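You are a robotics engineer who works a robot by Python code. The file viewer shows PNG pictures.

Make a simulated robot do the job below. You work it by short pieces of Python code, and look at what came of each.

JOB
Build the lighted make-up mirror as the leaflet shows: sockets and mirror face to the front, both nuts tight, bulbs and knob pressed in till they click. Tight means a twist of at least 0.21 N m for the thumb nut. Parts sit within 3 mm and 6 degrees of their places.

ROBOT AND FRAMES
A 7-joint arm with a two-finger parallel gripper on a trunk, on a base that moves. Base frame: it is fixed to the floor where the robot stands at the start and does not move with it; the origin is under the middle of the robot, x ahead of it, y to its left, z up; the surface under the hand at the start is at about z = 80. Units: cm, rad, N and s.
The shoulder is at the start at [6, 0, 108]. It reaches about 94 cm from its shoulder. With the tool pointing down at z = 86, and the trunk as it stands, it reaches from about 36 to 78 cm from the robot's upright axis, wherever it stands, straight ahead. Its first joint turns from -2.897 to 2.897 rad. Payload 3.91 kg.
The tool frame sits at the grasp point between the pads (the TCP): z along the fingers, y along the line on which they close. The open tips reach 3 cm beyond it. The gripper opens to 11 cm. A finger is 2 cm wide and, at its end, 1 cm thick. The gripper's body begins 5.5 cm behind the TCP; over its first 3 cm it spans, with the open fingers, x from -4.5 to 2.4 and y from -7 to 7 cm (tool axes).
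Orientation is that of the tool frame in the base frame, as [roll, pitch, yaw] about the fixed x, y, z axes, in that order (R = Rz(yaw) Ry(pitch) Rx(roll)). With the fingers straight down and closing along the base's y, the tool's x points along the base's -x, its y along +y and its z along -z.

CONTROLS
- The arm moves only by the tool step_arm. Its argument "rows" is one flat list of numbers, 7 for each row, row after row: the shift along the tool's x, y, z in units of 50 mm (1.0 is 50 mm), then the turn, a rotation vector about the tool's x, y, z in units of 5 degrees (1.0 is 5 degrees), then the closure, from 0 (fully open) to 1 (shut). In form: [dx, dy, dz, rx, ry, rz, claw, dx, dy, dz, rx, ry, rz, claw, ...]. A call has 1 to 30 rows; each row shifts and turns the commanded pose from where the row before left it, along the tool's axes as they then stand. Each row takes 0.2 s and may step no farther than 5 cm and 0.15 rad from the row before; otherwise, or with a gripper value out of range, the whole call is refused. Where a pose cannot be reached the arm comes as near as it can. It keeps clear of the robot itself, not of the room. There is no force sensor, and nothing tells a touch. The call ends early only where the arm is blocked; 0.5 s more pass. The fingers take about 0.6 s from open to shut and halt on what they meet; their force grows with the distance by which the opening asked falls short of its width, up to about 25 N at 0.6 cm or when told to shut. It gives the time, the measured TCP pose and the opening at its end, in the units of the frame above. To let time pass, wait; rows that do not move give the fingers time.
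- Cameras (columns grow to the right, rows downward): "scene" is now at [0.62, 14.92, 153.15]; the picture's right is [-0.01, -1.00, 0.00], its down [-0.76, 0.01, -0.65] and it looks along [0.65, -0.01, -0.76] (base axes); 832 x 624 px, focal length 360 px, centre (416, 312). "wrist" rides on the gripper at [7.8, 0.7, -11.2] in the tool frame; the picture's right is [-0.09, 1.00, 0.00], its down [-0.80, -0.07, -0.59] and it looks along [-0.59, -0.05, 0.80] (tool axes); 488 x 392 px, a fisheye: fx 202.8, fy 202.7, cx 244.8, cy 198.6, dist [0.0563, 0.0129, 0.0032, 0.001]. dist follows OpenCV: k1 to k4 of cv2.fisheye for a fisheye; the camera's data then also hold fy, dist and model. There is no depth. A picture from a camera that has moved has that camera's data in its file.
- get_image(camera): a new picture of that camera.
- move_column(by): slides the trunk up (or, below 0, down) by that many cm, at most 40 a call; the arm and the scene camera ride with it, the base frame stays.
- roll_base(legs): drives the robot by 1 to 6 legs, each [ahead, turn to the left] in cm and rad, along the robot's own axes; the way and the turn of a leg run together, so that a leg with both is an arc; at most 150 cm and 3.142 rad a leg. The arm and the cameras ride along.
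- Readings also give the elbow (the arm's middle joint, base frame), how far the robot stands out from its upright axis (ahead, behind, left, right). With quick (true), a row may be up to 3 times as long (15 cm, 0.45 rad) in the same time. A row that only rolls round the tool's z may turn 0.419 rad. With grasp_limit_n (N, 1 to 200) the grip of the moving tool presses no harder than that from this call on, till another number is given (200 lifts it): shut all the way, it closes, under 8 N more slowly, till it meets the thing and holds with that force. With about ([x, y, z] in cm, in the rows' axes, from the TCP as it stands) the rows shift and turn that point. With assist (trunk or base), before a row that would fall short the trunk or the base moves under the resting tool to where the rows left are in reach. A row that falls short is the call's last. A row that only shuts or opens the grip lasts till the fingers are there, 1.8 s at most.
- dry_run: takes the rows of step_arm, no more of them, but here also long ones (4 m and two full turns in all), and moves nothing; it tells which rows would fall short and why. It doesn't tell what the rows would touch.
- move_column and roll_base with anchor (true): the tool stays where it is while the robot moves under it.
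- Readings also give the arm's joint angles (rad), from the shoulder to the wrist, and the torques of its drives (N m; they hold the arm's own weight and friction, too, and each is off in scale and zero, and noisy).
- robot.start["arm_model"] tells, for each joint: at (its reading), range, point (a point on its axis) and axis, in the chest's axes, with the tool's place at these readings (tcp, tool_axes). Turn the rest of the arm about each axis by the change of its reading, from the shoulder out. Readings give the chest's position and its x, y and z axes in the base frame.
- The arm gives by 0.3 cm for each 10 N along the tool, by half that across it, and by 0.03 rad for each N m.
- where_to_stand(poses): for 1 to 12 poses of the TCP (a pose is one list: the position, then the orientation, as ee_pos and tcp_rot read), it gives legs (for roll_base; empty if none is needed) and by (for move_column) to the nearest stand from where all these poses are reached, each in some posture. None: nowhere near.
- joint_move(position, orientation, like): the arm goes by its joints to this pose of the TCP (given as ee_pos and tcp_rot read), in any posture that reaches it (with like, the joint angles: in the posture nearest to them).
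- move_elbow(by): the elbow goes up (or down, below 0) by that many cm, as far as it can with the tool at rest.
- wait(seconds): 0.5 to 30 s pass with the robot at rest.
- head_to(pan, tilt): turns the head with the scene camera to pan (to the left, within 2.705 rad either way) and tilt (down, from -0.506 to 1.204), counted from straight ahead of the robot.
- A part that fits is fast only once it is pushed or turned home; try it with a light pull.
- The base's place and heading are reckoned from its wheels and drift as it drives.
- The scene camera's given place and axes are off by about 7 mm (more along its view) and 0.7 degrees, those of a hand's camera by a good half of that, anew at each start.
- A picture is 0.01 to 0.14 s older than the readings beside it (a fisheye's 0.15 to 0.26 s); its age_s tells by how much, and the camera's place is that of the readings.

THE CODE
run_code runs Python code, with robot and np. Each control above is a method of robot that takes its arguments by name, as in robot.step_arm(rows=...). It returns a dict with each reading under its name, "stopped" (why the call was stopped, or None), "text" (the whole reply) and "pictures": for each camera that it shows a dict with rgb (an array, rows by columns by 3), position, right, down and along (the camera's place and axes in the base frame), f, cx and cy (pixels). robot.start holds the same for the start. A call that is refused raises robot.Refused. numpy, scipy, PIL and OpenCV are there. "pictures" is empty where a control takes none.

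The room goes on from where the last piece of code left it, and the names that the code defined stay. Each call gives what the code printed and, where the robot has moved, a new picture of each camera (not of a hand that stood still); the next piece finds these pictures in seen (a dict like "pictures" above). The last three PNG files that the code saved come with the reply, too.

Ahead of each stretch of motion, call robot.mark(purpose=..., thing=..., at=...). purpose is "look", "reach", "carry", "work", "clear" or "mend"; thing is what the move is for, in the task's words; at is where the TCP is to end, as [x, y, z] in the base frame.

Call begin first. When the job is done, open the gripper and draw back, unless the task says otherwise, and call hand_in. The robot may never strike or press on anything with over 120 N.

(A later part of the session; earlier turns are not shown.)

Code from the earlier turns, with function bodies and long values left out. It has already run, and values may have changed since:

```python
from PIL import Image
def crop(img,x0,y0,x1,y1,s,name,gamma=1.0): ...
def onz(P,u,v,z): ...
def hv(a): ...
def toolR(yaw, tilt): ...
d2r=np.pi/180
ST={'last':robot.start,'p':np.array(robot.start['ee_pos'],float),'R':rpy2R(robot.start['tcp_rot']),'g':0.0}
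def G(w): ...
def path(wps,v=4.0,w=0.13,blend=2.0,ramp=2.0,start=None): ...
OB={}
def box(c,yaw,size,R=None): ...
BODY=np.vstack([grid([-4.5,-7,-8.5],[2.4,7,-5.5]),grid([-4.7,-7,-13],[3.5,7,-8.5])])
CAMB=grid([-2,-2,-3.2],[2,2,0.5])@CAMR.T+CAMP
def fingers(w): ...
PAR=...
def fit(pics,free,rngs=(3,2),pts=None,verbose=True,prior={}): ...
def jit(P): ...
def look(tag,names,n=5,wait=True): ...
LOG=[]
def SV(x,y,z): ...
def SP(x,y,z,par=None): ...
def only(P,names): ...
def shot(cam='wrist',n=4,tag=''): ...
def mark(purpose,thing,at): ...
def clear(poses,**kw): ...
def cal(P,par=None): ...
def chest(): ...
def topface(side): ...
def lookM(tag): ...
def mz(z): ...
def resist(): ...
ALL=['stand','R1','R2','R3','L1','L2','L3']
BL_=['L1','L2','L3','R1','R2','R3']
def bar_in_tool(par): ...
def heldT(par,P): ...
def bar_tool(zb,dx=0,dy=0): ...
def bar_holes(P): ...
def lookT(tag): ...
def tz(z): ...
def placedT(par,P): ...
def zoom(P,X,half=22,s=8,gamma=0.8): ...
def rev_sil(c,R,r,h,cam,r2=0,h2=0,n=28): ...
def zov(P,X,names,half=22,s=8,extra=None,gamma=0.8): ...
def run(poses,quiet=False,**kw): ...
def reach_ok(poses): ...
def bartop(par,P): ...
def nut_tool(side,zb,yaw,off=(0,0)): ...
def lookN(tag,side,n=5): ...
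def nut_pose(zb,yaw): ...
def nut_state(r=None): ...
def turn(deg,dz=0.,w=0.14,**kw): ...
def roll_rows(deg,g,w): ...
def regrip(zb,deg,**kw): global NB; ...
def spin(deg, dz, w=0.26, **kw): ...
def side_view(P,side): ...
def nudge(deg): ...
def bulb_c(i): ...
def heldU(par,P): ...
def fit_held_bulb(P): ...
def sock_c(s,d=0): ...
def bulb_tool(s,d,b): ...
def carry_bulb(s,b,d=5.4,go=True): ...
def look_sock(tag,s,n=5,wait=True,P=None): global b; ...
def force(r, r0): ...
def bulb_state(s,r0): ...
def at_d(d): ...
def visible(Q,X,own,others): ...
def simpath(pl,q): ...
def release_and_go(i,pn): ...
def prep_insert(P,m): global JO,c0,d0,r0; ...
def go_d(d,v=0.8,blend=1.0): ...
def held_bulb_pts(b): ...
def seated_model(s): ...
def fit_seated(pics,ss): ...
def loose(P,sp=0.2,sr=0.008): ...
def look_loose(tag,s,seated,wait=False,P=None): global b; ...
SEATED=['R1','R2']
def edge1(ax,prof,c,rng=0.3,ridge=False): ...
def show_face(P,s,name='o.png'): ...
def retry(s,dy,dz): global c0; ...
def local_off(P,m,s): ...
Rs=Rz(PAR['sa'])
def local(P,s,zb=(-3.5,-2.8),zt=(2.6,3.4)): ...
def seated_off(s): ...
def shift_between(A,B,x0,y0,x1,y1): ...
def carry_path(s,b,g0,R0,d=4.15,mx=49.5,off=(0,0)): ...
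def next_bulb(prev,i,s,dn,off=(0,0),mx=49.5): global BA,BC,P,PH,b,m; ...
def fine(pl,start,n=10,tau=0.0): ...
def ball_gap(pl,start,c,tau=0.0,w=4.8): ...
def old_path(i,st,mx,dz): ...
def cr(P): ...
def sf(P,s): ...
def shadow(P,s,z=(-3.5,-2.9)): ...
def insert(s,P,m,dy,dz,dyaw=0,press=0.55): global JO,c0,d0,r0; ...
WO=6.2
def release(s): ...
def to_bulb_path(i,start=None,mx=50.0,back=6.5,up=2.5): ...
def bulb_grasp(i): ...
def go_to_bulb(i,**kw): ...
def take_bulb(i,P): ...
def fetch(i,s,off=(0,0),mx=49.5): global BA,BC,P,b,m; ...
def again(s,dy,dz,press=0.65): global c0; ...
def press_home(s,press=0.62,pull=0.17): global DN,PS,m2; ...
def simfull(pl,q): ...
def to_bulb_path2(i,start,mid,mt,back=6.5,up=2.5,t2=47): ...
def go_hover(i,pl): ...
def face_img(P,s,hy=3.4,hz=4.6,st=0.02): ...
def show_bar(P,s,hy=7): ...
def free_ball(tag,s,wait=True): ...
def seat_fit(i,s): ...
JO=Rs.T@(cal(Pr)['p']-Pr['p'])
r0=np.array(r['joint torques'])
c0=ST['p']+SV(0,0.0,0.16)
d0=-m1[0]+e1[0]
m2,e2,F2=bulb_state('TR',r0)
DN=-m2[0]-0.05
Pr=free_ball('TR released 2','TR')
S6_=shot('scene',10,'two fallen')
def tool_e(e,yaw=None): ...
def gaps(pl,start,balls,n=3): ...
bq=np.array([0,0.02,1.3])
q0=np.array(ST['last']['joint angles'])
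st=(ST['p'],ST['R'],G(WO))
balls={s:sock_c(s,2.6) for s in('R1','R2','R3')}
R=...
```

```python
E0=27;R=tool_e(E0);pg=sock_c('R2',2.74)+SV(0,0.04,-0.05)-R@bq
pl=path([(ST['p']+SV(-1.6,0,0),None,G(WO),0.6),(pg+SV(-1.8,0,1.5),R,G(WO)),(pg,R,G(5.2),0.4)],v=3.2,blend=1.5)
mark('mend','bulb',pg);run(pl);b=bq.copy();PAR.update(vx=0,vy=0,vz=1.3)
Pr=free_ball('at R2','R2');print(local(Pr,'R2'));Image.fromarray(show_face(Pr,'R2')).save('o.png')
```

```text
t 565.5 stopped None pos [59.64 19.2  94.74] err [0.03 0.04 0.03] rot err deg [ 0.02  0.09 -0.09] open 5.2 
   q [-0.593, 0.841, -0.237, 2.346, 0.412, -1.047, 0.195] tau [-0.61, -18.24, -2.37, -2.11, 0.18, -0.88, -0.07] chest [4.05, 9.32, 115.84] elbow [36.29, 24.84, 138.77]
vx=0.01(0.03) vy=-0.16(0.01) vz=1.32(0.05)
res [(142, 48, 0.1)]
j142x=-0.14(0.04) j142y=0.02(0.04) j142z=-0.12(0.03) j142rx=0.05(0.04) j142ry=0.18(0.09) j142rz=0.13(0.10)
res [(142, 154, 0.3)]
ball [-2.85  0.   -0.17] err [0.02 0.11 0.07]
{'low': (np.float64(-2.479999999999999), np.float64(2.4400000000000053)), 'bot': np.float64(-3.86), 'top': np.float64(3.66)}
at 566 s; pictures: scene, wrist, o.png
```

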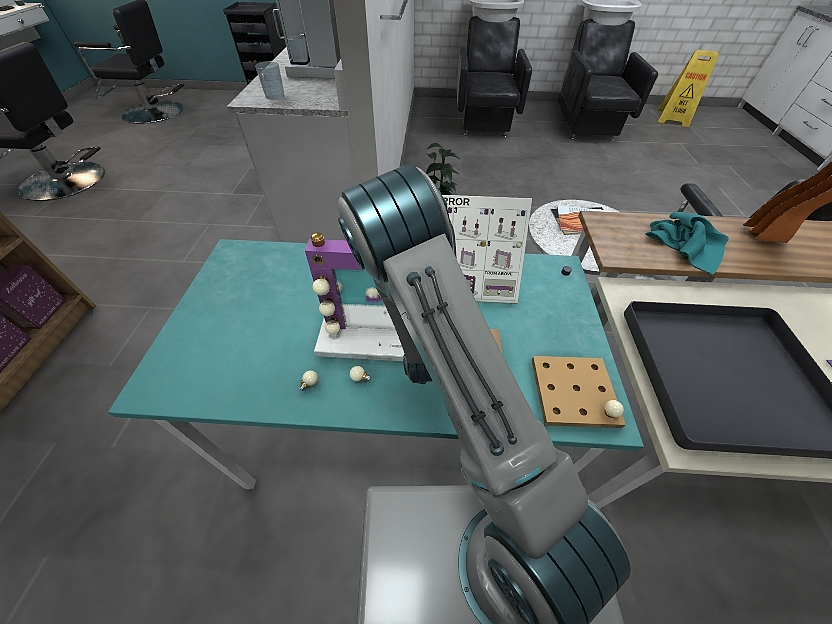

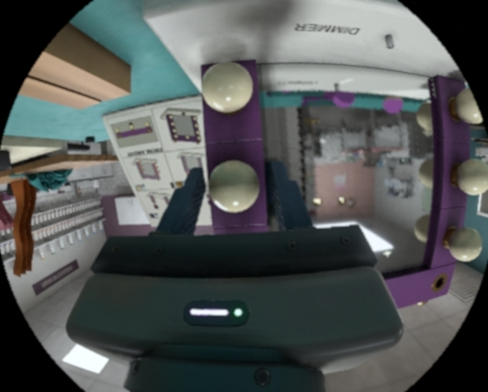

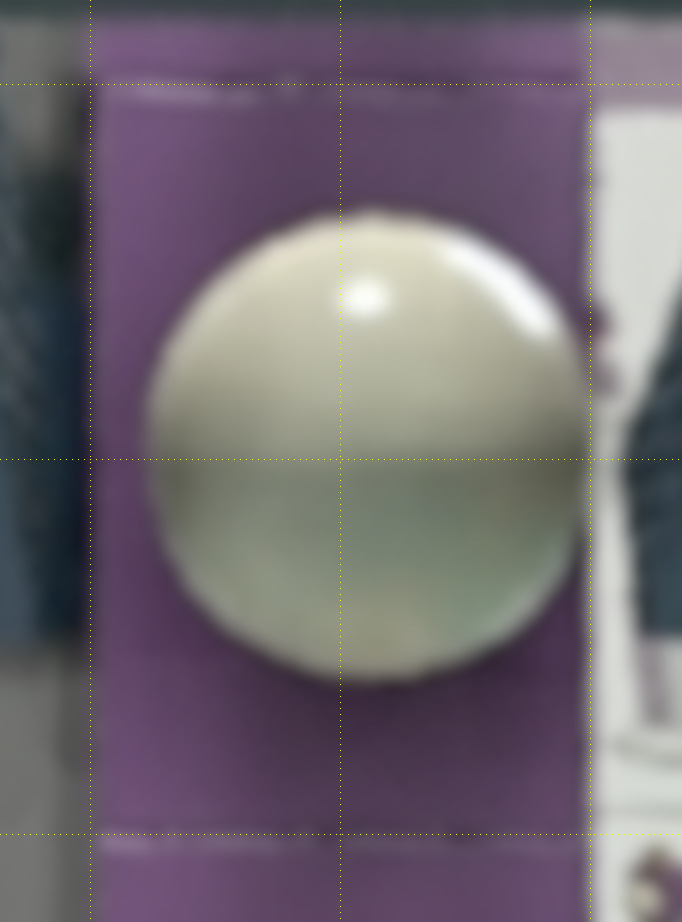

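```python
def held(tag,s,wait=True,sd=0.5):
    global b
    Pq=look(tag,ALL,n=6,wait=wait);Q=only(Pq,['hU']);Q['occ']=[];fit([Q],['vx','vy','vz'],prior={'vx':(b[0],sd),'vy':(b[1],sd),'vz':(b[2],sd)},verbose=False);b=np.array([PAR['vx'],PAR['vy'],PAR['vz']])
    Pq['tops']=BL_;Pq['occ']=[box(SP(-1.3,0,11.1),PAR['sa'],[0.2,19,21]),(Pq['p']+Pq['R']@b,Rs,np.array([0.3,1.5,1.5]))]+[box(sock_c(k,2.5),PAR['sa'],[1.5,3.4,3.4]) for k in SEATED if k!=s]
    fit([Pq],jit(Pq),rngs=(3,2,1.5),verbose=False,prior=loose(Pq,0.1,0.004));Q=cal(Pq);m=Rs.T@(Q['p']+Q['R']@b-sock_c(s))
    print(tag,'b',b,'ball',m,'err',Rs.T@(Pq['p']-ST['p']),'j',Q['p']-Pq['p'],'open',Pq['open']);return Pq,m
R=ST['R'];p1=ST['p']+SV(0,-0.16,0);mark('mend','bulb',p1+SV(-2,0,0))
r=run([(p1,R,G(4.6)),(p1,R,1.0)],quiet=True,grasp_limit_n=1.5);print(r['opening'],r['clock']);b=np.array([0.01,0.02,1.32])
Pa,ma=held('R2 gripped','R2')
run(path([(p1+SV(-0.4,0,0),R,1.0)],v=0.2,blend=0.5),quiet=True);Pb,mb=held('R2 slip pull','R2')
```

```text
3.74 567.3
R2 gripped b [-0.    0.05  1.29] ball [-2.88  0.02 -0.1 ] err [-0.06  0.16  0.09] j [-0.08 -0.05 -0.14] open 3.72
R2 slip pull b [-0.01  0.05  1.3 ] ball [-3.27 -0.05 -0.14] err [0.03 0.06 0.08] j [-0.16 -0.02 -0.17] open 3.72
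at 569 s; pictures: scene, wrist
```

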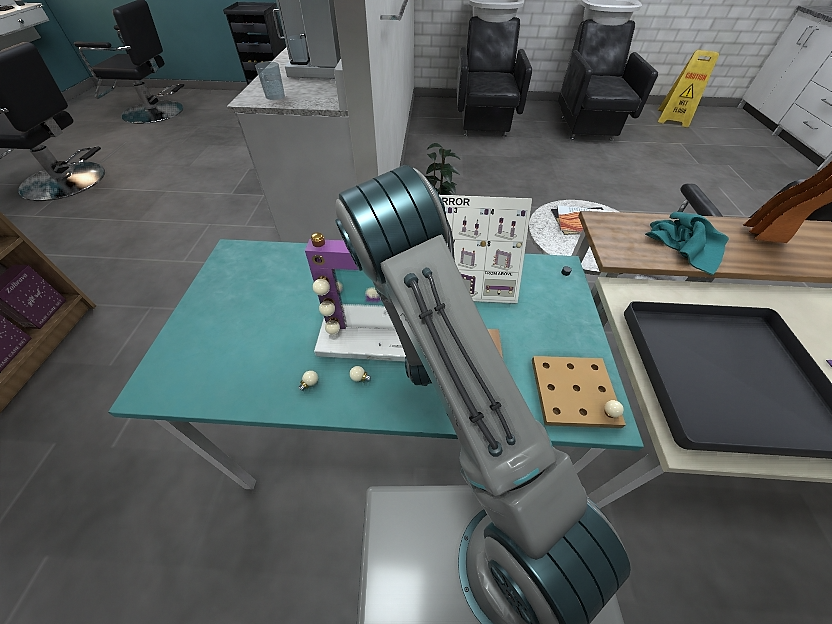

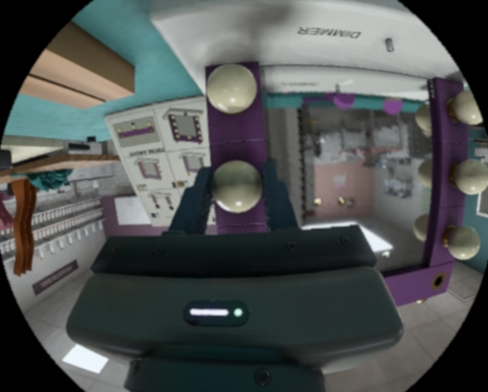

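```python
SEATED.remove('R2');OB.pop('b_R2')
R=tool_e(E0+3.1);cb=ST['p']+ST['R']@b;mc=mb.copy()   # commanded ball point and its measured place
def ball_to(d,y,z): return cb+SV(-d-mc[0],y-mc[1],z-mc[2])
mark('mend','bulb',ball_to(4.0,0.02,0)-R@b)
run(path([(ball_to(3.9,-0.03,-0.14)-ST['R']@b,None,1.0,0.6),(ball_to(5.1,0.0,0)-R@b,R,1.0),(ball_to(4.0,0.02,0.02)-R@b,R,1.0,0.6)],v=1.0,w=0.04,blend=0.8),quiet=True,grasp_limit_n=6)
P,m=held('R2 clear','R2');ml=local_off(P,m,'R2');print('local',ml,'shadow',shadow(P,'R2'));Image.fromarray(show_face(P,'R2')).save('o.png')
```

```text
R2 clear b [-0.    0.05  1.29] ball [-3.99 -0.1   0.07] err [-0.04 -0.09  0.04] j [-0.08  0.   -0.08] open 3.67
{'low': [-2.5, 2.46], 'bot': -3.86, 'top': 3.66}
local [-3.99 -0.1   0.06] shadow (np.float64(-0.08), np.float64(3.24))
at 571 s; pictures: scene, wrist, o.png
```

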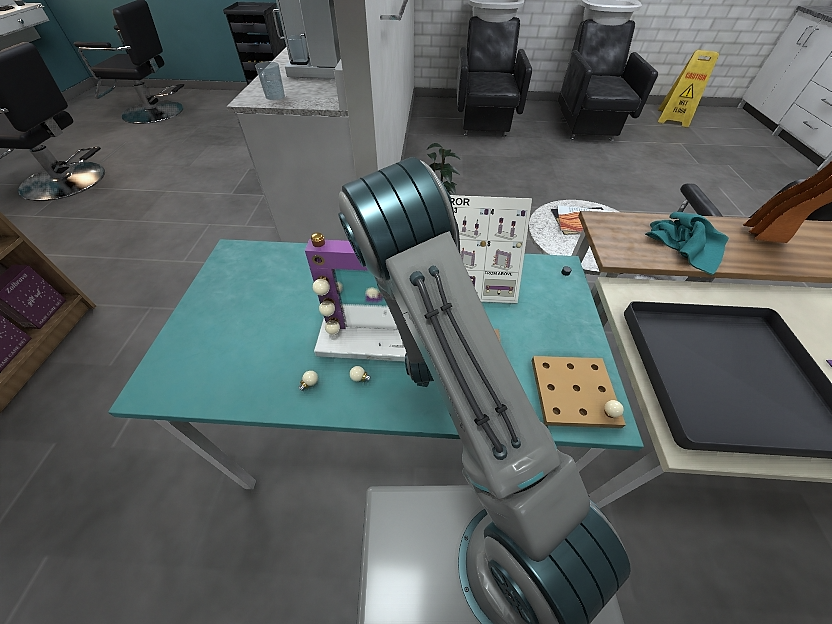

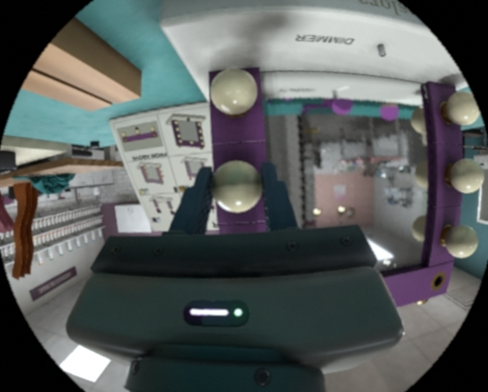

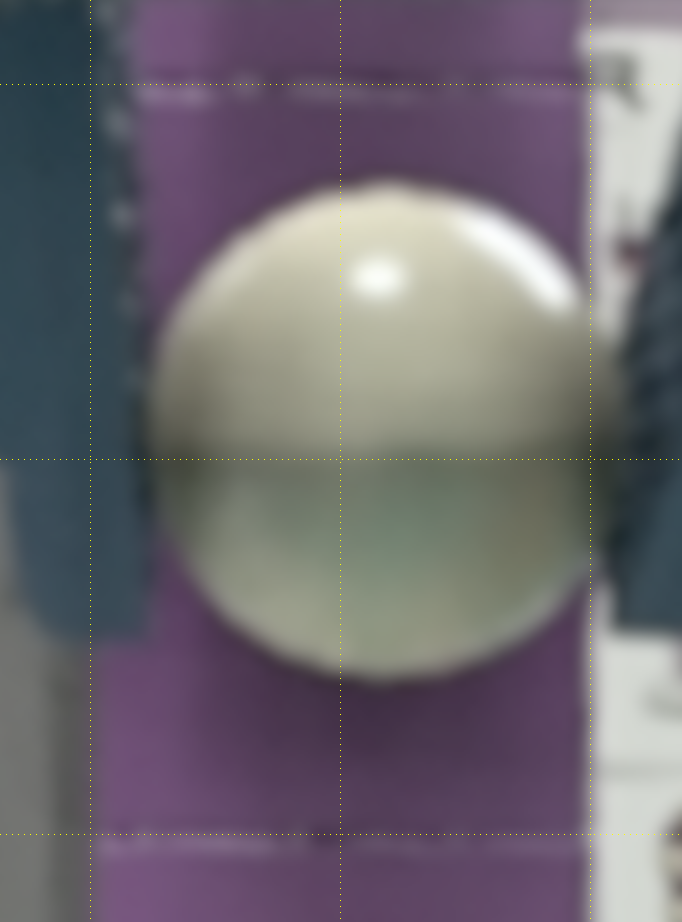

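```python
def enter(s,P,m,dy,dz,dR=None):
    global r0,c0,d0,JO
    e=Rs.T@(P['p']-ST['p']);R=ST['R'] if dR is None else dR@ST['R']
    JO=Rs.T@(cal(P)['p']-P['p']);c0=ST['p']+ST['R']@b-R@b+SV(0,dy,dz);d0=-m[0]+e[0];r0=np.array(ST['last']['joint torques'])
    mark('work','bulb',at_d(2.5))
    run(path([(at_d(min(3.9,d0)),R,1.0,0.4),(at_d(3.25),None,1.0,0.7)],v=0.7,w=0.03,blend=0.8),quiet=True);m1,e1,F1=bulb_state(s,r0)
    if m1[0]<-3.47 and F1[0]<-2.5: print('caught at the rim');return False
    return True
def light_press(s,to=1.95,lim=6):
    global m2
    pl=path([(at_d(to),ST['R'],1.0)],v=0.35,blend=1.0);run(pl+[pl[-1]],quiet=True,grasp_limit_n=lim);m2,e2,F2=bulb_state(s,r0)
if enter('R2',P,m,0.11,-0.04):
    light_press('R2');PS,mp=held('R2 pressed','R2');print(local_off(PS,mp,'R2'))
```

```text
t 572.3 ball [-3.33  0.1  -0.09] err [-0.08  0.01 -0.09] F [-0.59 -0.47  0.85] open 3.67
t 573.6 ball [-2.42 -0.02 -0.05] err [-0.47 -0.11 -0.05] F [-10.03  -2.81   2.52] open 3.69
R2 pressed b [0.03 0.05 1.16] ball [-2.59  0.04  0.03] err [-0.41 -0.08  0.01] j [-0.17  0.04 -0.09] open 3.68
{'low': [-2.42, 2.48], 'bot': -3.84, 'top': 3.7}
[-2.59 -0.01 -0.01]
at 574 s; pictures: scene, wrist
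```

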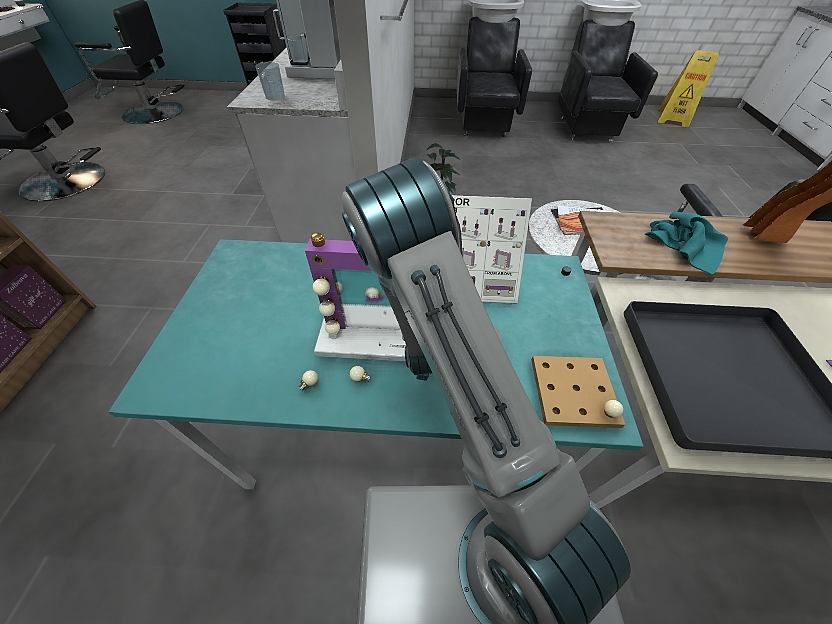

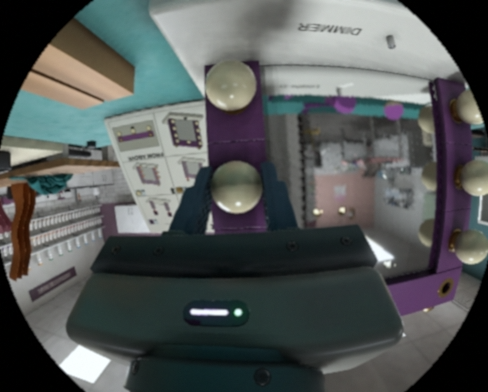

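```python
def slip_pull(s,back=0.5):
    global DN
    DN=-m2[0]-0.03;R=ST['R'];b0=b.copy()
    run([(at_d(DN-0.15),R,1.0),(at_d(DN),R,1.0)],quiet=True);bulb_state(s,r0)
    run([(at_d(DN),R,1.0),(at_d(DN+back*0.4),R,1.0),(at_d(DN+back*0.8),R,1.0),(at_d(DN+back),R,1.0)],quiet=True,grasp_limit_n=1.5);bulb_state(s,r0)
    Pq,mq=held(s+' slip pull',s);print('slip',b-b0);return Pq,mq
Pq,mq=slip_pull('R2');print(local_off(Pq,mq,'R2'))
```

```text
t 574.7 ball [-2.52 -0.01 -0.02] err [ 0.01 -0.1  -0.06] F [ 0.54 -2.57 -1.27] open 3.68
t 575.9 ball [-2.97 -0.12  0.04] err [ 0.06 -0.22  0.01] F [ 3.11 -1.16 -0.13] open 3.77
R2 slip pull b [-0.16  0.05  1.46] ball [-2.7   0.05  0.07] err [-0.04  0.08  0.07] j [-0.08 -0.1  -0.12] open 3.74
slip [-0.19 -0.    0.3 ]
{'low': [-2.46, 2.5], 'bot': -3.82, 'top': 3.76}
[-2.7   0.01 -0.01]
at 576 s; pictures: scene, wrist
```

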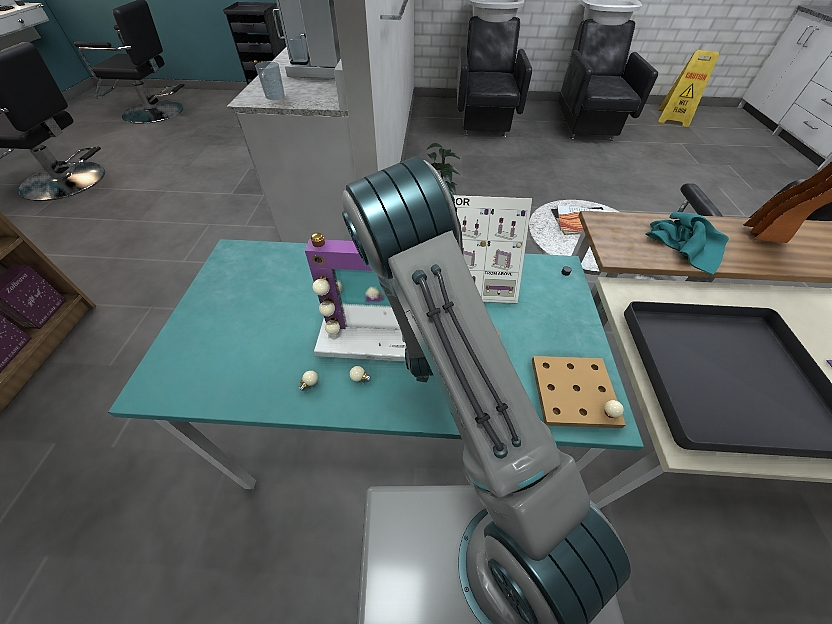

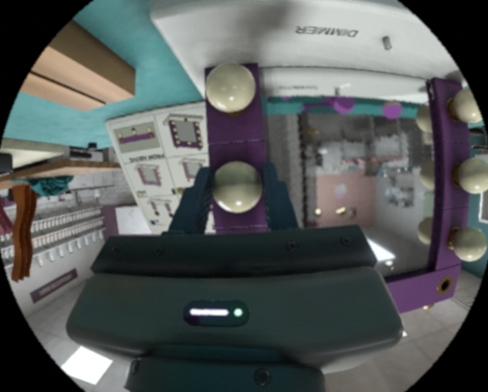

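```python
def open_look(s,w=5.6):
    mark('clear','bulb',ST['p']);run([(ST['p'],ST['R'],G(w))],quiet=True);Pq,mq=held(s+' free',s);return Pq,mq
Pq,mq=open_look('R2');print(local_off(Pq,mq,'R2'))
```

```text
R2 free b [-0.22  0.03  1.54] ball [-2.63 -0.01  0.  ] err [ 0.03 -0.01  0.09] j [-0.17 -0.06 -0.22] open 5.65
{'low': [-2.46, 2.46], 'bot': -3.86, 'top': 3.66}
[-2.63 -0.03 -0.01]
at 578 s; pictures: scene, wrist
```

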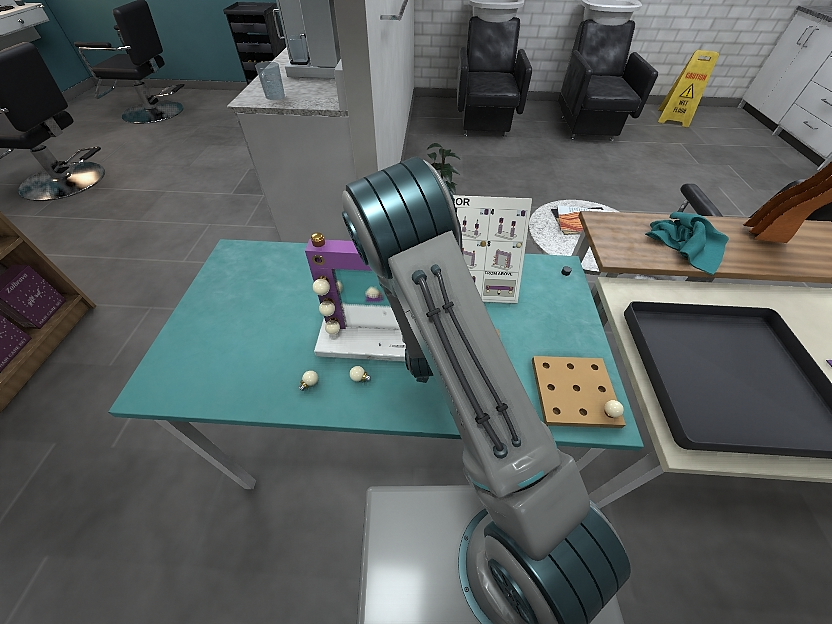

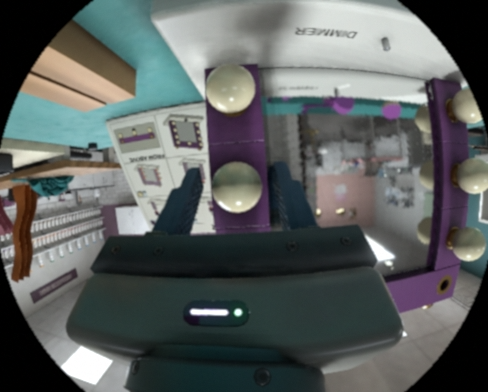

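```python
SEATED.append('R2');OB['b_R2']=box(sock_c('R2',2.6),PAR['sa'],[3.8,3.8,3.8]);SEATED.remove('R1');OB.pop('b_R1')
R=tool_e(E0);pg=sock_c('R1',2.74)+SV(0,-0.02,-0.05)-R@bq;st=(ST['p'],ST['R'],ST['g'])
pl=path([(ST['p']+SV(-1.0,0,0),None,G(WO),0.5),(pg+SV(-1.4,0,1.0),R,G(WO)),(pg,R,G(5.0),0.35)],v=3.0,blend=1.5);print(gaps(pl,st,balls));clear(pl,top=4,skip=['b_R2','b_R3'])
mark('mend','bulb',pg);run(pl);b=bq.copy();PAR.update(vx=0,vy=0,vz=1.3)
Pa,ma=held('at R1','R1');print(local(Pa,'R1'));Image.fromarray(show_face(Pa,'R1')).save('o.png')
```

```text
{'R1': (5.04, 0.6), 'R2': (2.3, 0.99), 'R3': (2.09, 4.43)}
7 rows; nearest: 0.8 fing-R1@6 | 1.3 fing-R2@0 | 1.5 fing-mirror@6 | 2.0 fing-base@6 ; arm (9.4, 'wrist', 'table', 6)
   ik end [-0.58  1.07 -0.22  2.24  0.42 -1.16  0.27  0.  ] worst err 0.0 margin [2.26 0.99 2.32 0.21 2.44 0.84 2.73] elbow [ 40.13  27.31 131.04]
t 579.3 stopped None pos [59.62 18.98 87.28] err [ 0.02 -0.12  0.07] rot err deg [-0.31 -0.06 -0.24] open 4.97 
   q [-0.576, 1.068, -0.215, 2.244, 0.421, -1.155, 0.262] tau [0.04, -20.05, -2.98, -0.75, 0.22, -0.9, -0.11] chest [4.01, 9.2, 116.02] elbow [39.76, 27.26, 130.93]
at R1 b [0.11 0.13 1.22] ball [-2.9   0.03 -0.18] err [ 0.05 -0.13  0.13] j [-0.08  0.08 -0.19] open 4.97
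{'low': (np.float64(-2.459999999999999), np.float64(2.4400000000000053)), 'bot': np.float64(-3.72), 'top': np.float64(3.68)}
at 580 s; pictures: scene, wrist, o.png
```

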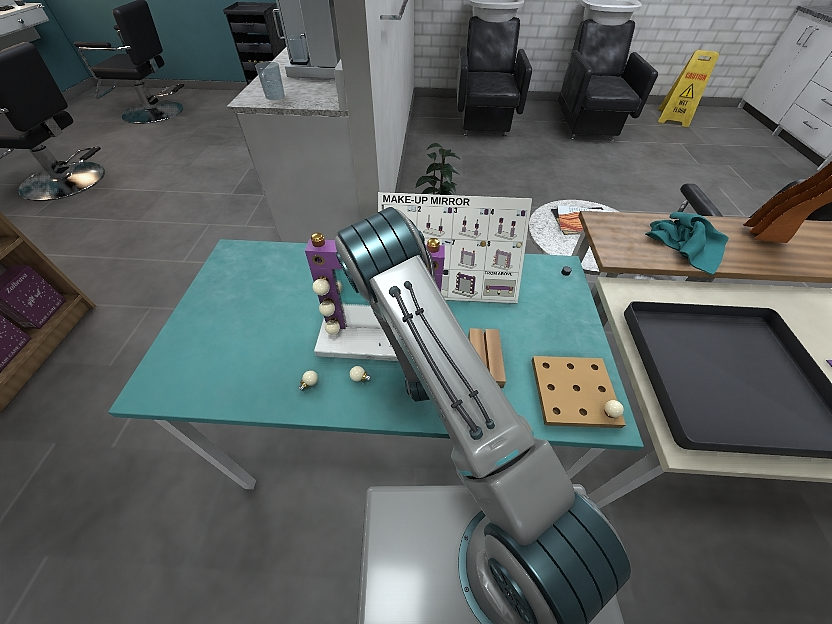

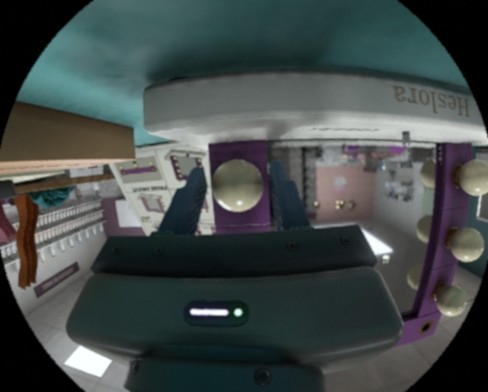

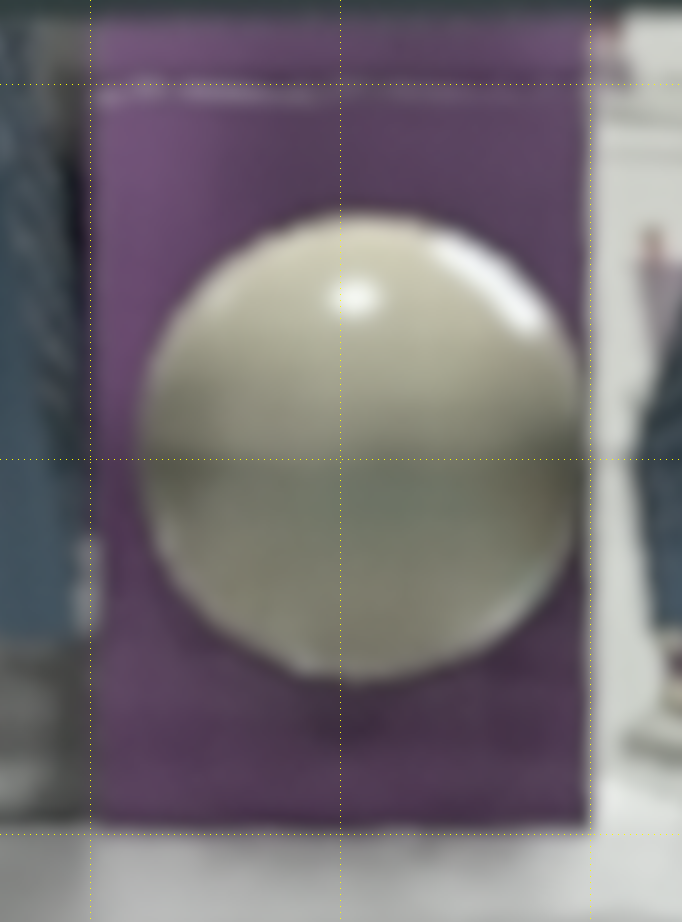

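```python
R=ST['R'];sh=SV(-0.1,0.08,-0.08);p1=ST['p']+sh;mark('mend','bulb',p1)
r=run([(p1,R,G(4.5)),(p1,R,1.0)],quiet=True,grasp_limit_n=6);print(r['opening'],r['clock'])
b=b-R.T@sh;b[1]=0.04;cb=ST['p']+R@b;mc=ma.copy();R=tool_e(E0+3.1)
run(path([(ball_to(3.9,0.03,-0.18)-ST['R']@b,None,1.0,0.6),(ball_to(5.1,0.03,0)-R@b,R,1.0),(ball_to(4.0,0.05,0.0)-R@b,R,1.0,0.6)],v=1.0,w=0.04,blend=0.8),quiet=True)
P,m=held('R1 clear','R1');o=local(P,'R1');print(o,'z local',m[2]-(o['top']-3.75)-0.09,'y local',m[1]-np.mean(o['low'])-0.02);Image.fromarray(show_face(P,'R1')).save('o.png')
```

```text
3.72 581.0
R1 clear b [-0.09  0.07  1.35] ball [-4.02  0.18 -0.04] err [-0.03  0.09 -0.05] j [-0.15 -0.03 -0.1 ] open 3.72
{'low': (np.float64(-2.439999999999999), np.float64(2.4400000000000053)), 'bot': np.float64(-3.72), 'top': np.float64(3.66)} z local -0.03951855212947933 y local 0.16372300707131648
at 583 s; pictures: scene, wrist, o.png
```

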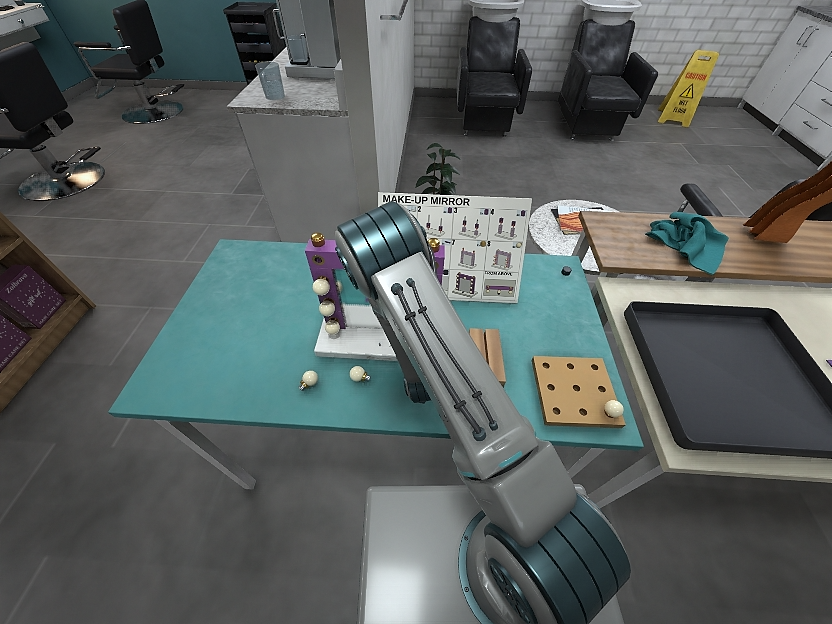

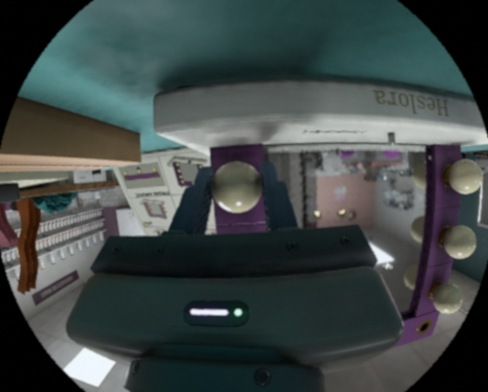

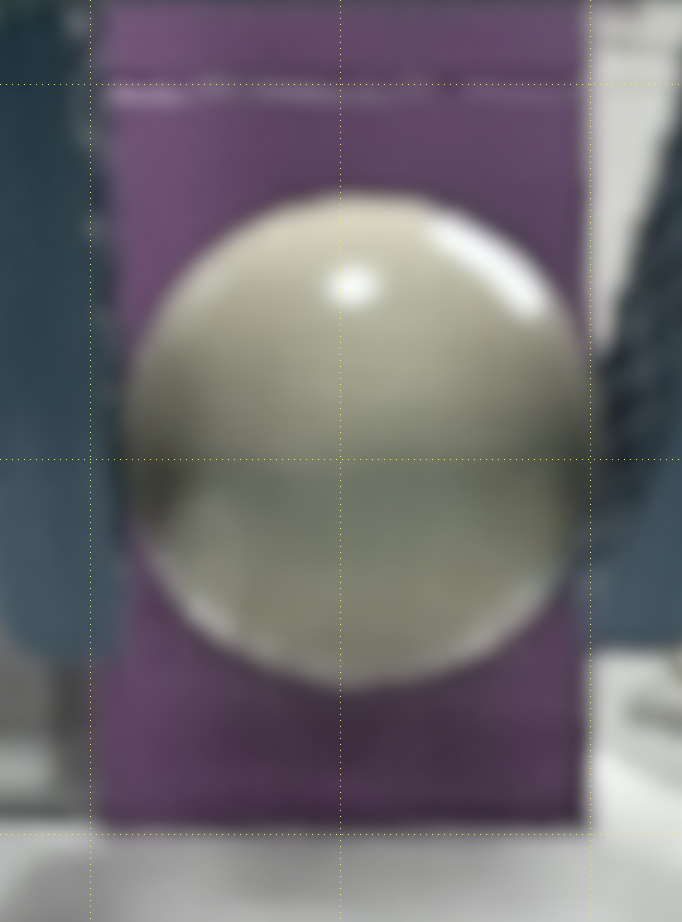

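```python
def loc1(P,m,s):
    o=local(P,s);return np.array([m[0],m[1]-np.mean(o['low'])-0.02,m[2]-(o['top']-3.75)-0.09])
if enter('R1',P,m,-0.13,0.05):
    light_press('R1');PS,mp=held('R1 pressed','R1');print(loc1(PS,mp,'R1'))
    Pq,mq=slip_pull('R1');print(loc1(Pq,mq,'R1'))
```

```text
t 584.1 ball [-3.37 -0.2   0.07] err [-0.12 -0.17  0.01] F [-2.91  0.28  2.42] open 3.72
t 585.6 ball [-2.22  0.03  0.15] err [-0.27  0.06  0.09] F [-8.4   0.33  1.76] open 3.75
R1 pressed b [0.2  0.06 0.98] ball [-2.6 -0.   0.2] err [-0.25 -0.02  0.12] j [-0.07  0.04 -0.  ] open 3.68
[-2.6  -0.   -0.02]
t 586.6 ball [-2.71 -0.12  0.07] err [-0.06 -0.07  0.08] F [-1.79  0.52 -0.31] open 3.68
t 587.9 ball [-3.21 -0.23  0.02] err [-0.06 -0.18  0.03] F [-2.03  0.97  1.53] open 3.72
R1 slip pull b [0.13 0.06 1.11] ball [-2.87  0.2   0.17] err [-0.05 -0.09  0.04] j [0.07 0.3  0.04] open 3.72
slip [-0.07 -0.    0.12]
[-2.87 -0.07 -0.01]
at 588 s; pictures: scene, wrist
```

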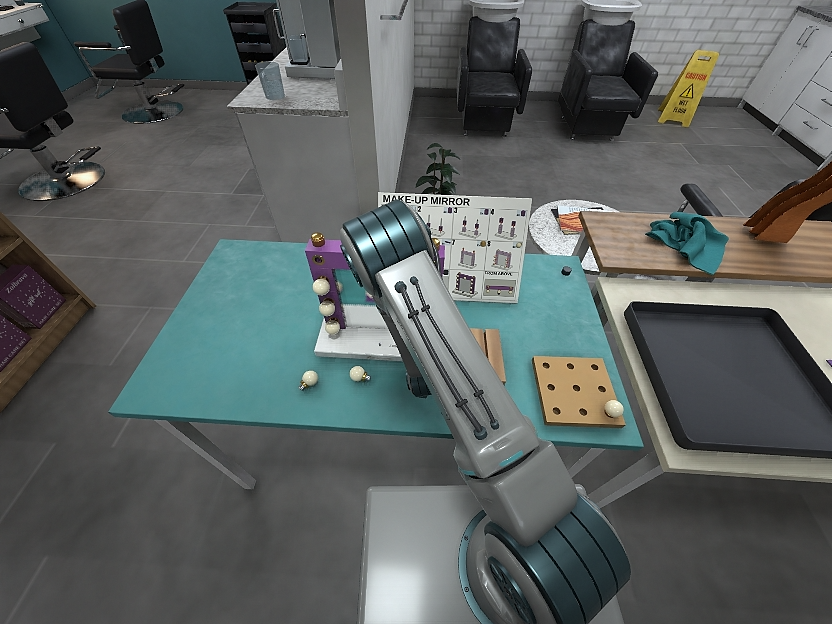

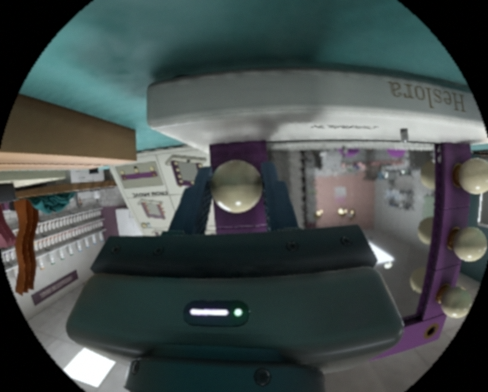

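```python
R=ST['R'];cb=ST['p']+R@b;mc=np.array([-2.98,-0.07,-0.01]);mark('mend','bulb',ball_to(4.0,0,0)-R@b)
run(path([(ball_to(3.9,-0.05,0)-R@b,None,1.0,0.6),(ball_to(5.1,0.0,0)-R@b,R,1.0),(ball_to(4.0,0.0,0.0)-R@b,R,1.0,0.6)],v=1.0,w=0.04,blend=0.8),quiet=True,grasp_limit_n=10)
P,m=held('R1 clear 2','R1');ml=loc1(P,m,'R1');print(ml);Image.fromarray(show_face(P,'R1')).save('o.png')
```

```text
R1 clear 2 b [0.13 0.06 1.11] ball [-4.01 -0.01 -0.1 ] err [-0.04 -0.08 -0.  ] j [-0.08  0.01 -0.19] open 3.68
[-4.01 -0.03 -0.12]
at 591 s; pictures: scene, wrist, o.png
```

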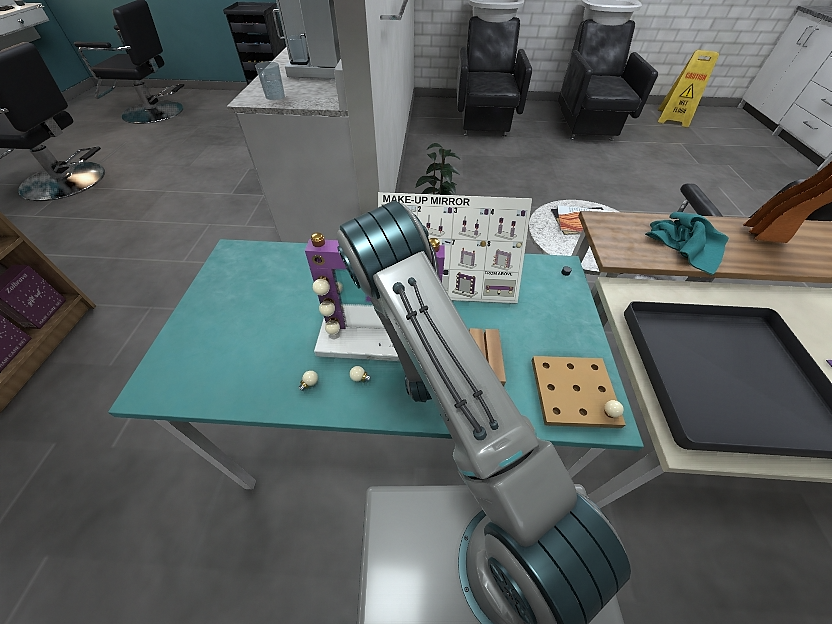

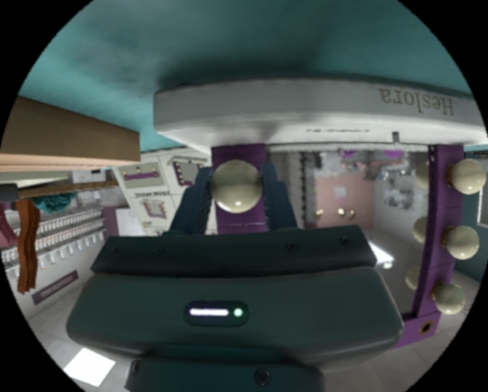

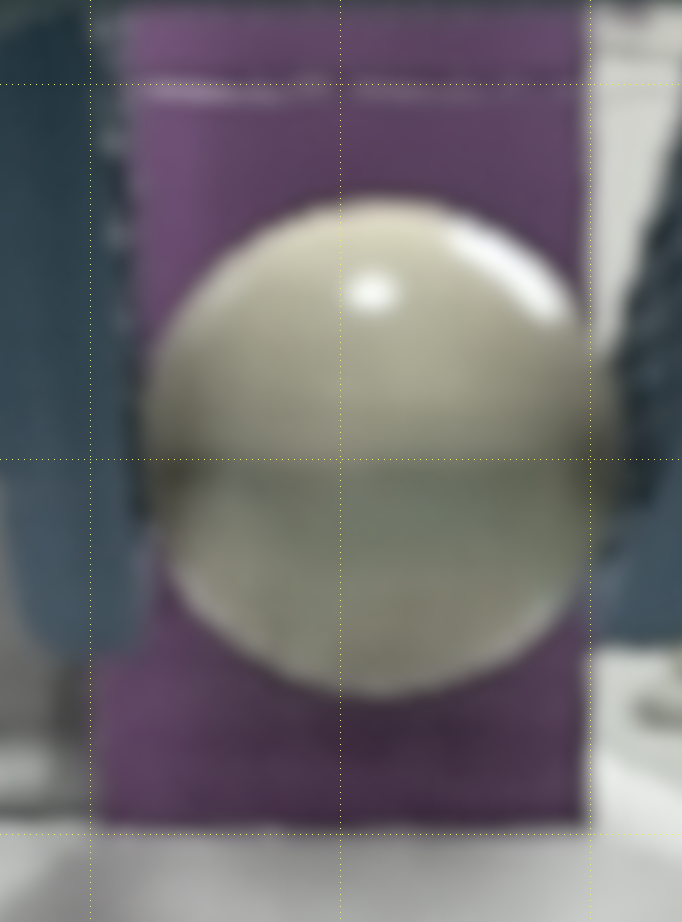

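```python
if enter('R1',P,m,0.04,0.14):
    bo=b.copy();light_press('R1',2.0,10);PS,mp=held('R1 pressed','R1');print(loc1(PS,mp,'R1'),'slip',b-bo)
    Pq,mq=slip_pull('R1',0.55);print(loc1(Pq,mq,'R1'))
```

```text
t 591.7 ball [-3.38  0.13 -0.03] err [-0.13  0.02 -0.08] F [-2.19 -0.52  1.34] open 3.68
t 593.0 ball [-2.67 -0.01  0.02] err [-0.67 -0.12 -0.03] F [-9.37 -2.24 -2.53] open 3.68
R1 pressed b [0.13 0.06 1.11] ball [-2.51  0.25  0.19] err [-0.65 -0.06 -0.02] j [ 0.08  0.2  -0.02] open 3.68
[-2.51  0.01  0.01] slip [ 0. -0. -0.]
t 594.1 ball [-2.67 -0.01  0.01] err [-0.03 -0.12 -0.04] F [ 1.01 -2.44 -3.92] open 3.68
t 595.2 ball [-3.36  0.03  0.1 ] err [-0.16 -0.08  0.05] F [-0.01 -1.29  0.43] open 3.76
R1 slip pull b [0.09 0.06 1.38] ball [-3.    0.17  0.25] err [-0.06  0.01  0.09] j [-0.07  0.06  0.02] open 3.73
slip [-0.05 -0.    0.27]
[-3.    0.15  0.05]
at 596 s; pictures: scene, wrist
```

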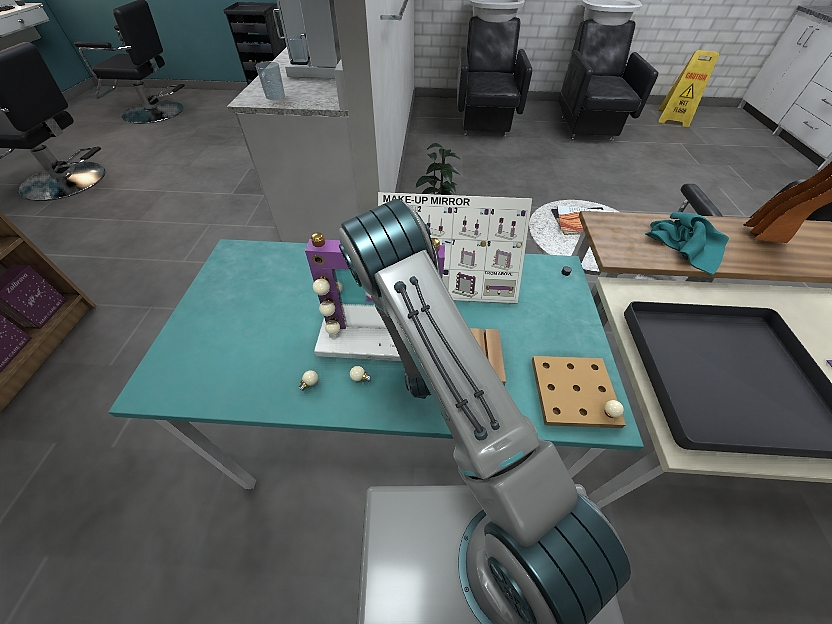

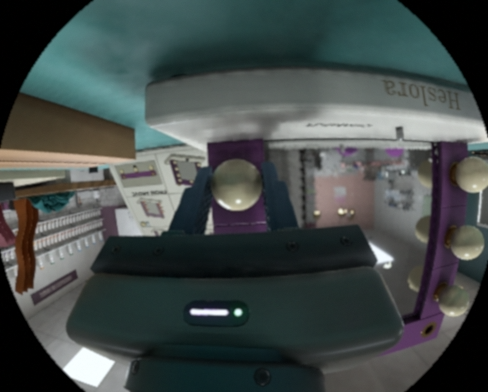

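```python
R=ST['R'];cb=ST['p']+R@b;mc=np.array([-3.05,0.12,0.05]);mark('mend','bulb',ball_to(4.0,0,0)-R@b)
run(path([(ball_to(3.9,0.08,0.03)-R@b,None,1.0,0.6),(ball_to(5.1,0.0,0)-R@b,R,1.0),(ball_to(4.0,0.0,0.03)-R@b,R,1.0,0.6)],v=1.0,w=0.04,blend=0.8),quiet=True,grasp_limit_n=8)
P,m=held('R1 clear 3','R1');ml=loc1(P,m,'R1');print(ml);Image.fromarray(show_face(P,'R1')).save('o.png')
```

```text
R1 clear 3 b [0.1  0.07 1.36] ball [-4.    0.01 -0.03] err [-0.04  0.09 -0.01] j [-0.13 -0.06 -0.13] open 3.69
[-4.    0.01 -0.07]
at 598 s; pictures: scene, wrist, o.png
```

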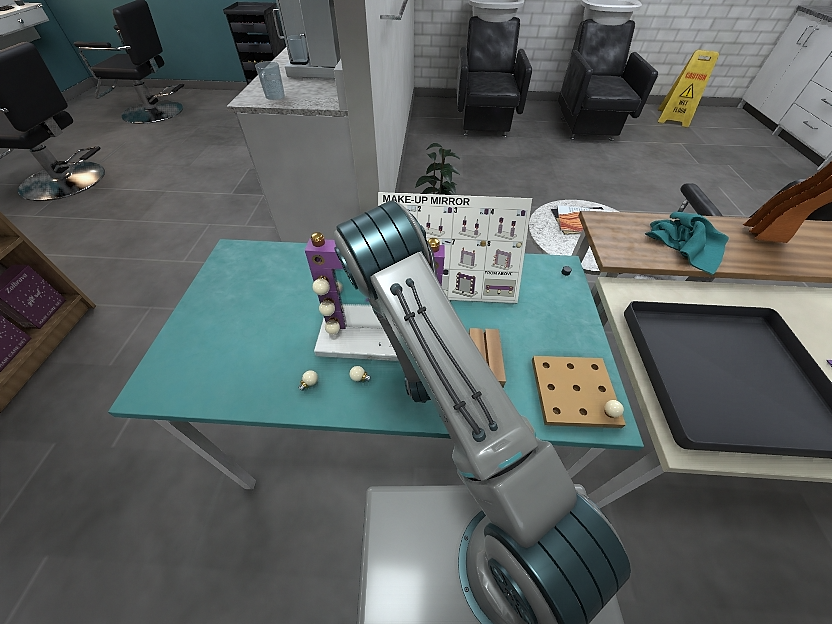

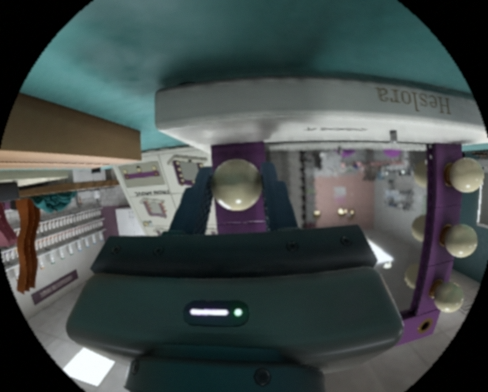

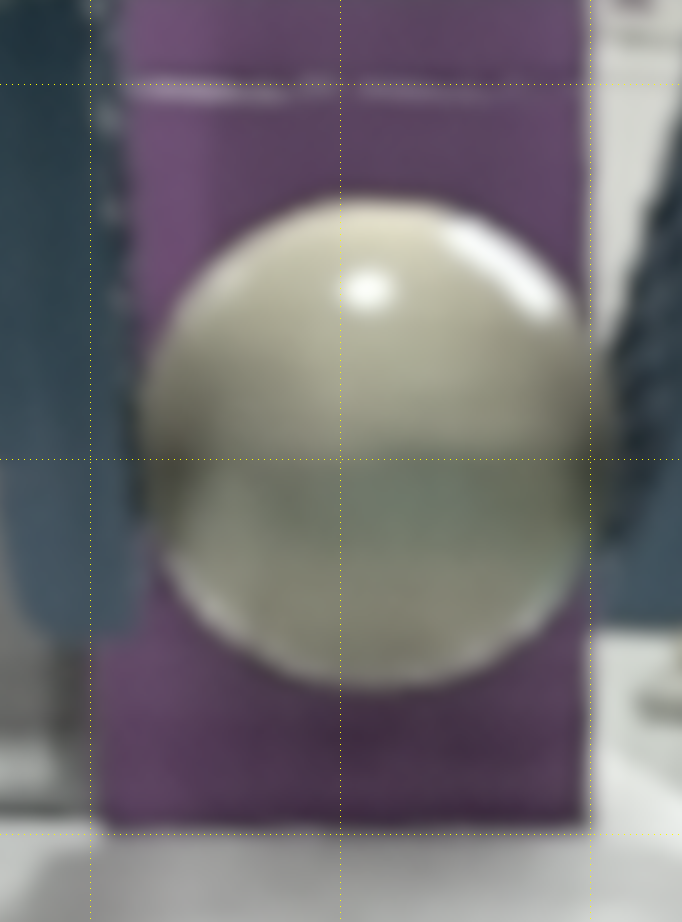

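```python
if enter('R1',P,m,0.0,0.07):
    bo=b.copy();R=ST['R'];STEP=[]
    for d in (2.75,2.45,2.15,1.85,1.6):
        run([(at_d(d),R,1.0)],quiet=True);print(d,end=' ');m2,e2,F2=bulb_state('R1',r0);STEP.append(look('step',ALL,n=4,wait=False))
    for Pq in STEP:
        Q=only(Pq,['hU']);Q['occ']=[];fit([Q],['vx','vy','vz'],prior={'vx':(b[0],.5),'vy':(b[1],.5),'vz':(b[2],.5)},verbose=False);print(np.array([PAR['vx'],PAR['vy'],PAR['vz']]),end=' ')
    PS,mp=held('R1 pressed','R1');print(loc1(PS,mp,'R1'),'slip',b-bo)
```

```text
t 598.5 ball [-3.46 -0.08  0.12] err [-0.21  0.    0.06] F [-1.25  1.48  0.82] open 3.69
2.75 t 599.1 ball [-3.02 -0.05  0.01] err [-0.27  0.03 -0.05] F [-1.82  1.81 -0.22] open 3.69
2.45 t 599.6 ball [-2.67 -0.05 -0.03] err [-0.22  0.02 -0.09] F [-2.86  0.41 -1.9 ] open 3.69
2.15 t 599.9 ball [-2.71 -0.05  0.08] err [-0.56  0.03  0.03] F [-8.03  1.18 -2.42] open 3.70
1.85 t 600.5 ball [-2.48 -0.1   0.06] err [-0.62 -0.02  0.01] F [-9.5   1.3  -1.04] open 3.68
1.6 t 601.1 ball [-2.14 -0.08  0.05] err [-0.53  0.   -0.01] F [-10.64   1.8    0.56] open 3.74
[0.09 0.07 1.38] [0.08 0.07 1.39] [0.09 0.07 1.38] [0.18 0.06 1.28] [0.31 0.06 1.08] R1 pressed b [0.38 0.06 0.95] ball [-2.44  0.26  0.2 ] err [-0.52  0.06  0.02] j [0.06 0.21 0.03] open 3.68
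[-2.44  0.    0.  ] slip [ 0.28 -0.01 -0.42]
at 602 s; pictures: scene, wrist
```

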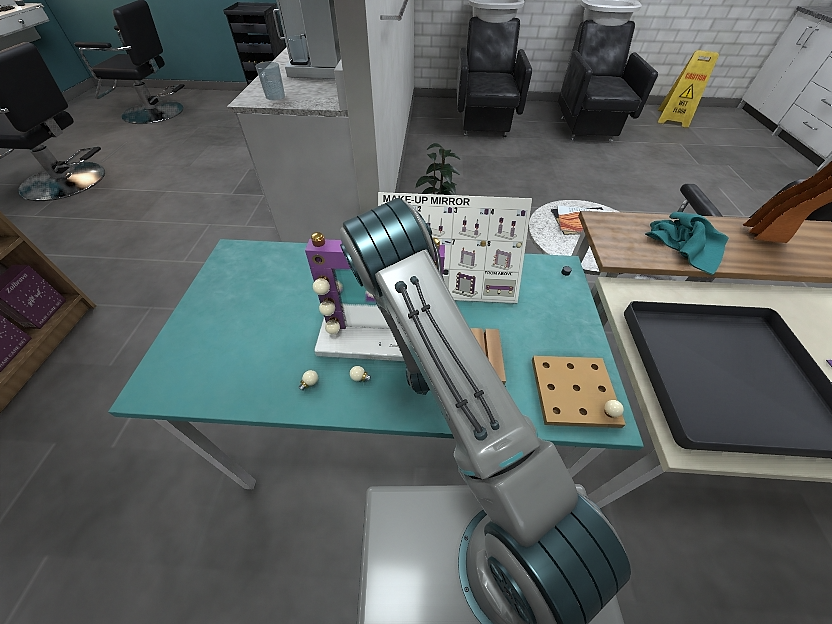

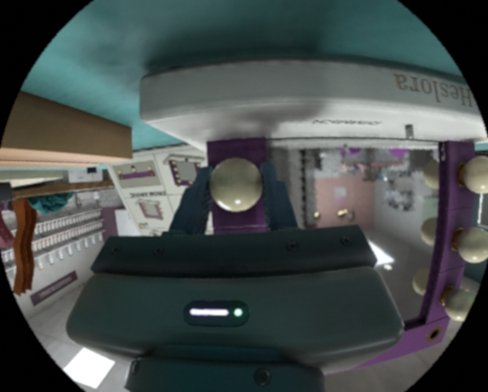

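```python
def slip_pull(s,back=0.5):
    global DN
    R=ST['R'];b0=b.copy();m_,e_,F_=bulb_state(s,r0);pn=ST['p']+SV(e_[0]+0.1,0,0)
    run([(pn+SV(0.15,0,0),R,1.0),(pn,R,1.0)],quiet=True);bulb_state(s,r0)
    run([(pn,R,1.0)]*2,quiet=True,grasp_limit_n=1.5);Pq,mq=held(s+' light grip',s);b1=b.copy()
    run([(pn+SV(-back*k,0,0),R,1.0) for k in(0.4,0.8,1.0)],quiet=True);bulb_state(s,r0)
    Pq,mq=held(s+' slip pull',s);print('slip',b1-b0,b-b1);return Pq,mq
Pq,mq=slip_pull('R1',0.6);print(loc1(Pq,mq,'R1'))
```

```text
t 601.6 ball [-2.63 -0.08  0.02] err [-0.52  0.   -0.01] F [-10.36   1.22   0.4 ] open 3.68
t 602.1 ball [-2.62 -0.08  0.01] err [-0.1   0.   -0.02] F [-2.77  2.05  0.17] open 3.72
R1 light grip b [0.37 0.06 0.95] ball [-2.48  0.23  0.19] err [-0.12  0.03  0.07] j [ 0.04  0.21 -0.04] open 3.72
t 604.1 ball [-3.19 -0.26 -0.03] err [-0.08 -0.17 -0.06] F [-2.35 -0.3   1.22] open 3.73
R1 slip pull b [0.33 0.05 1.04] ball [-2.87  0.25  0.18] err [-0.05 -0.03  0.03] j [0.09 0.29 0.01] open 3.73
slip [-0.01 -0.    0.01] [-0.04 -0.01  0.09]
[-2.87 -0.01  0.  ]
at 605 s; pictures: scene, wrist
```

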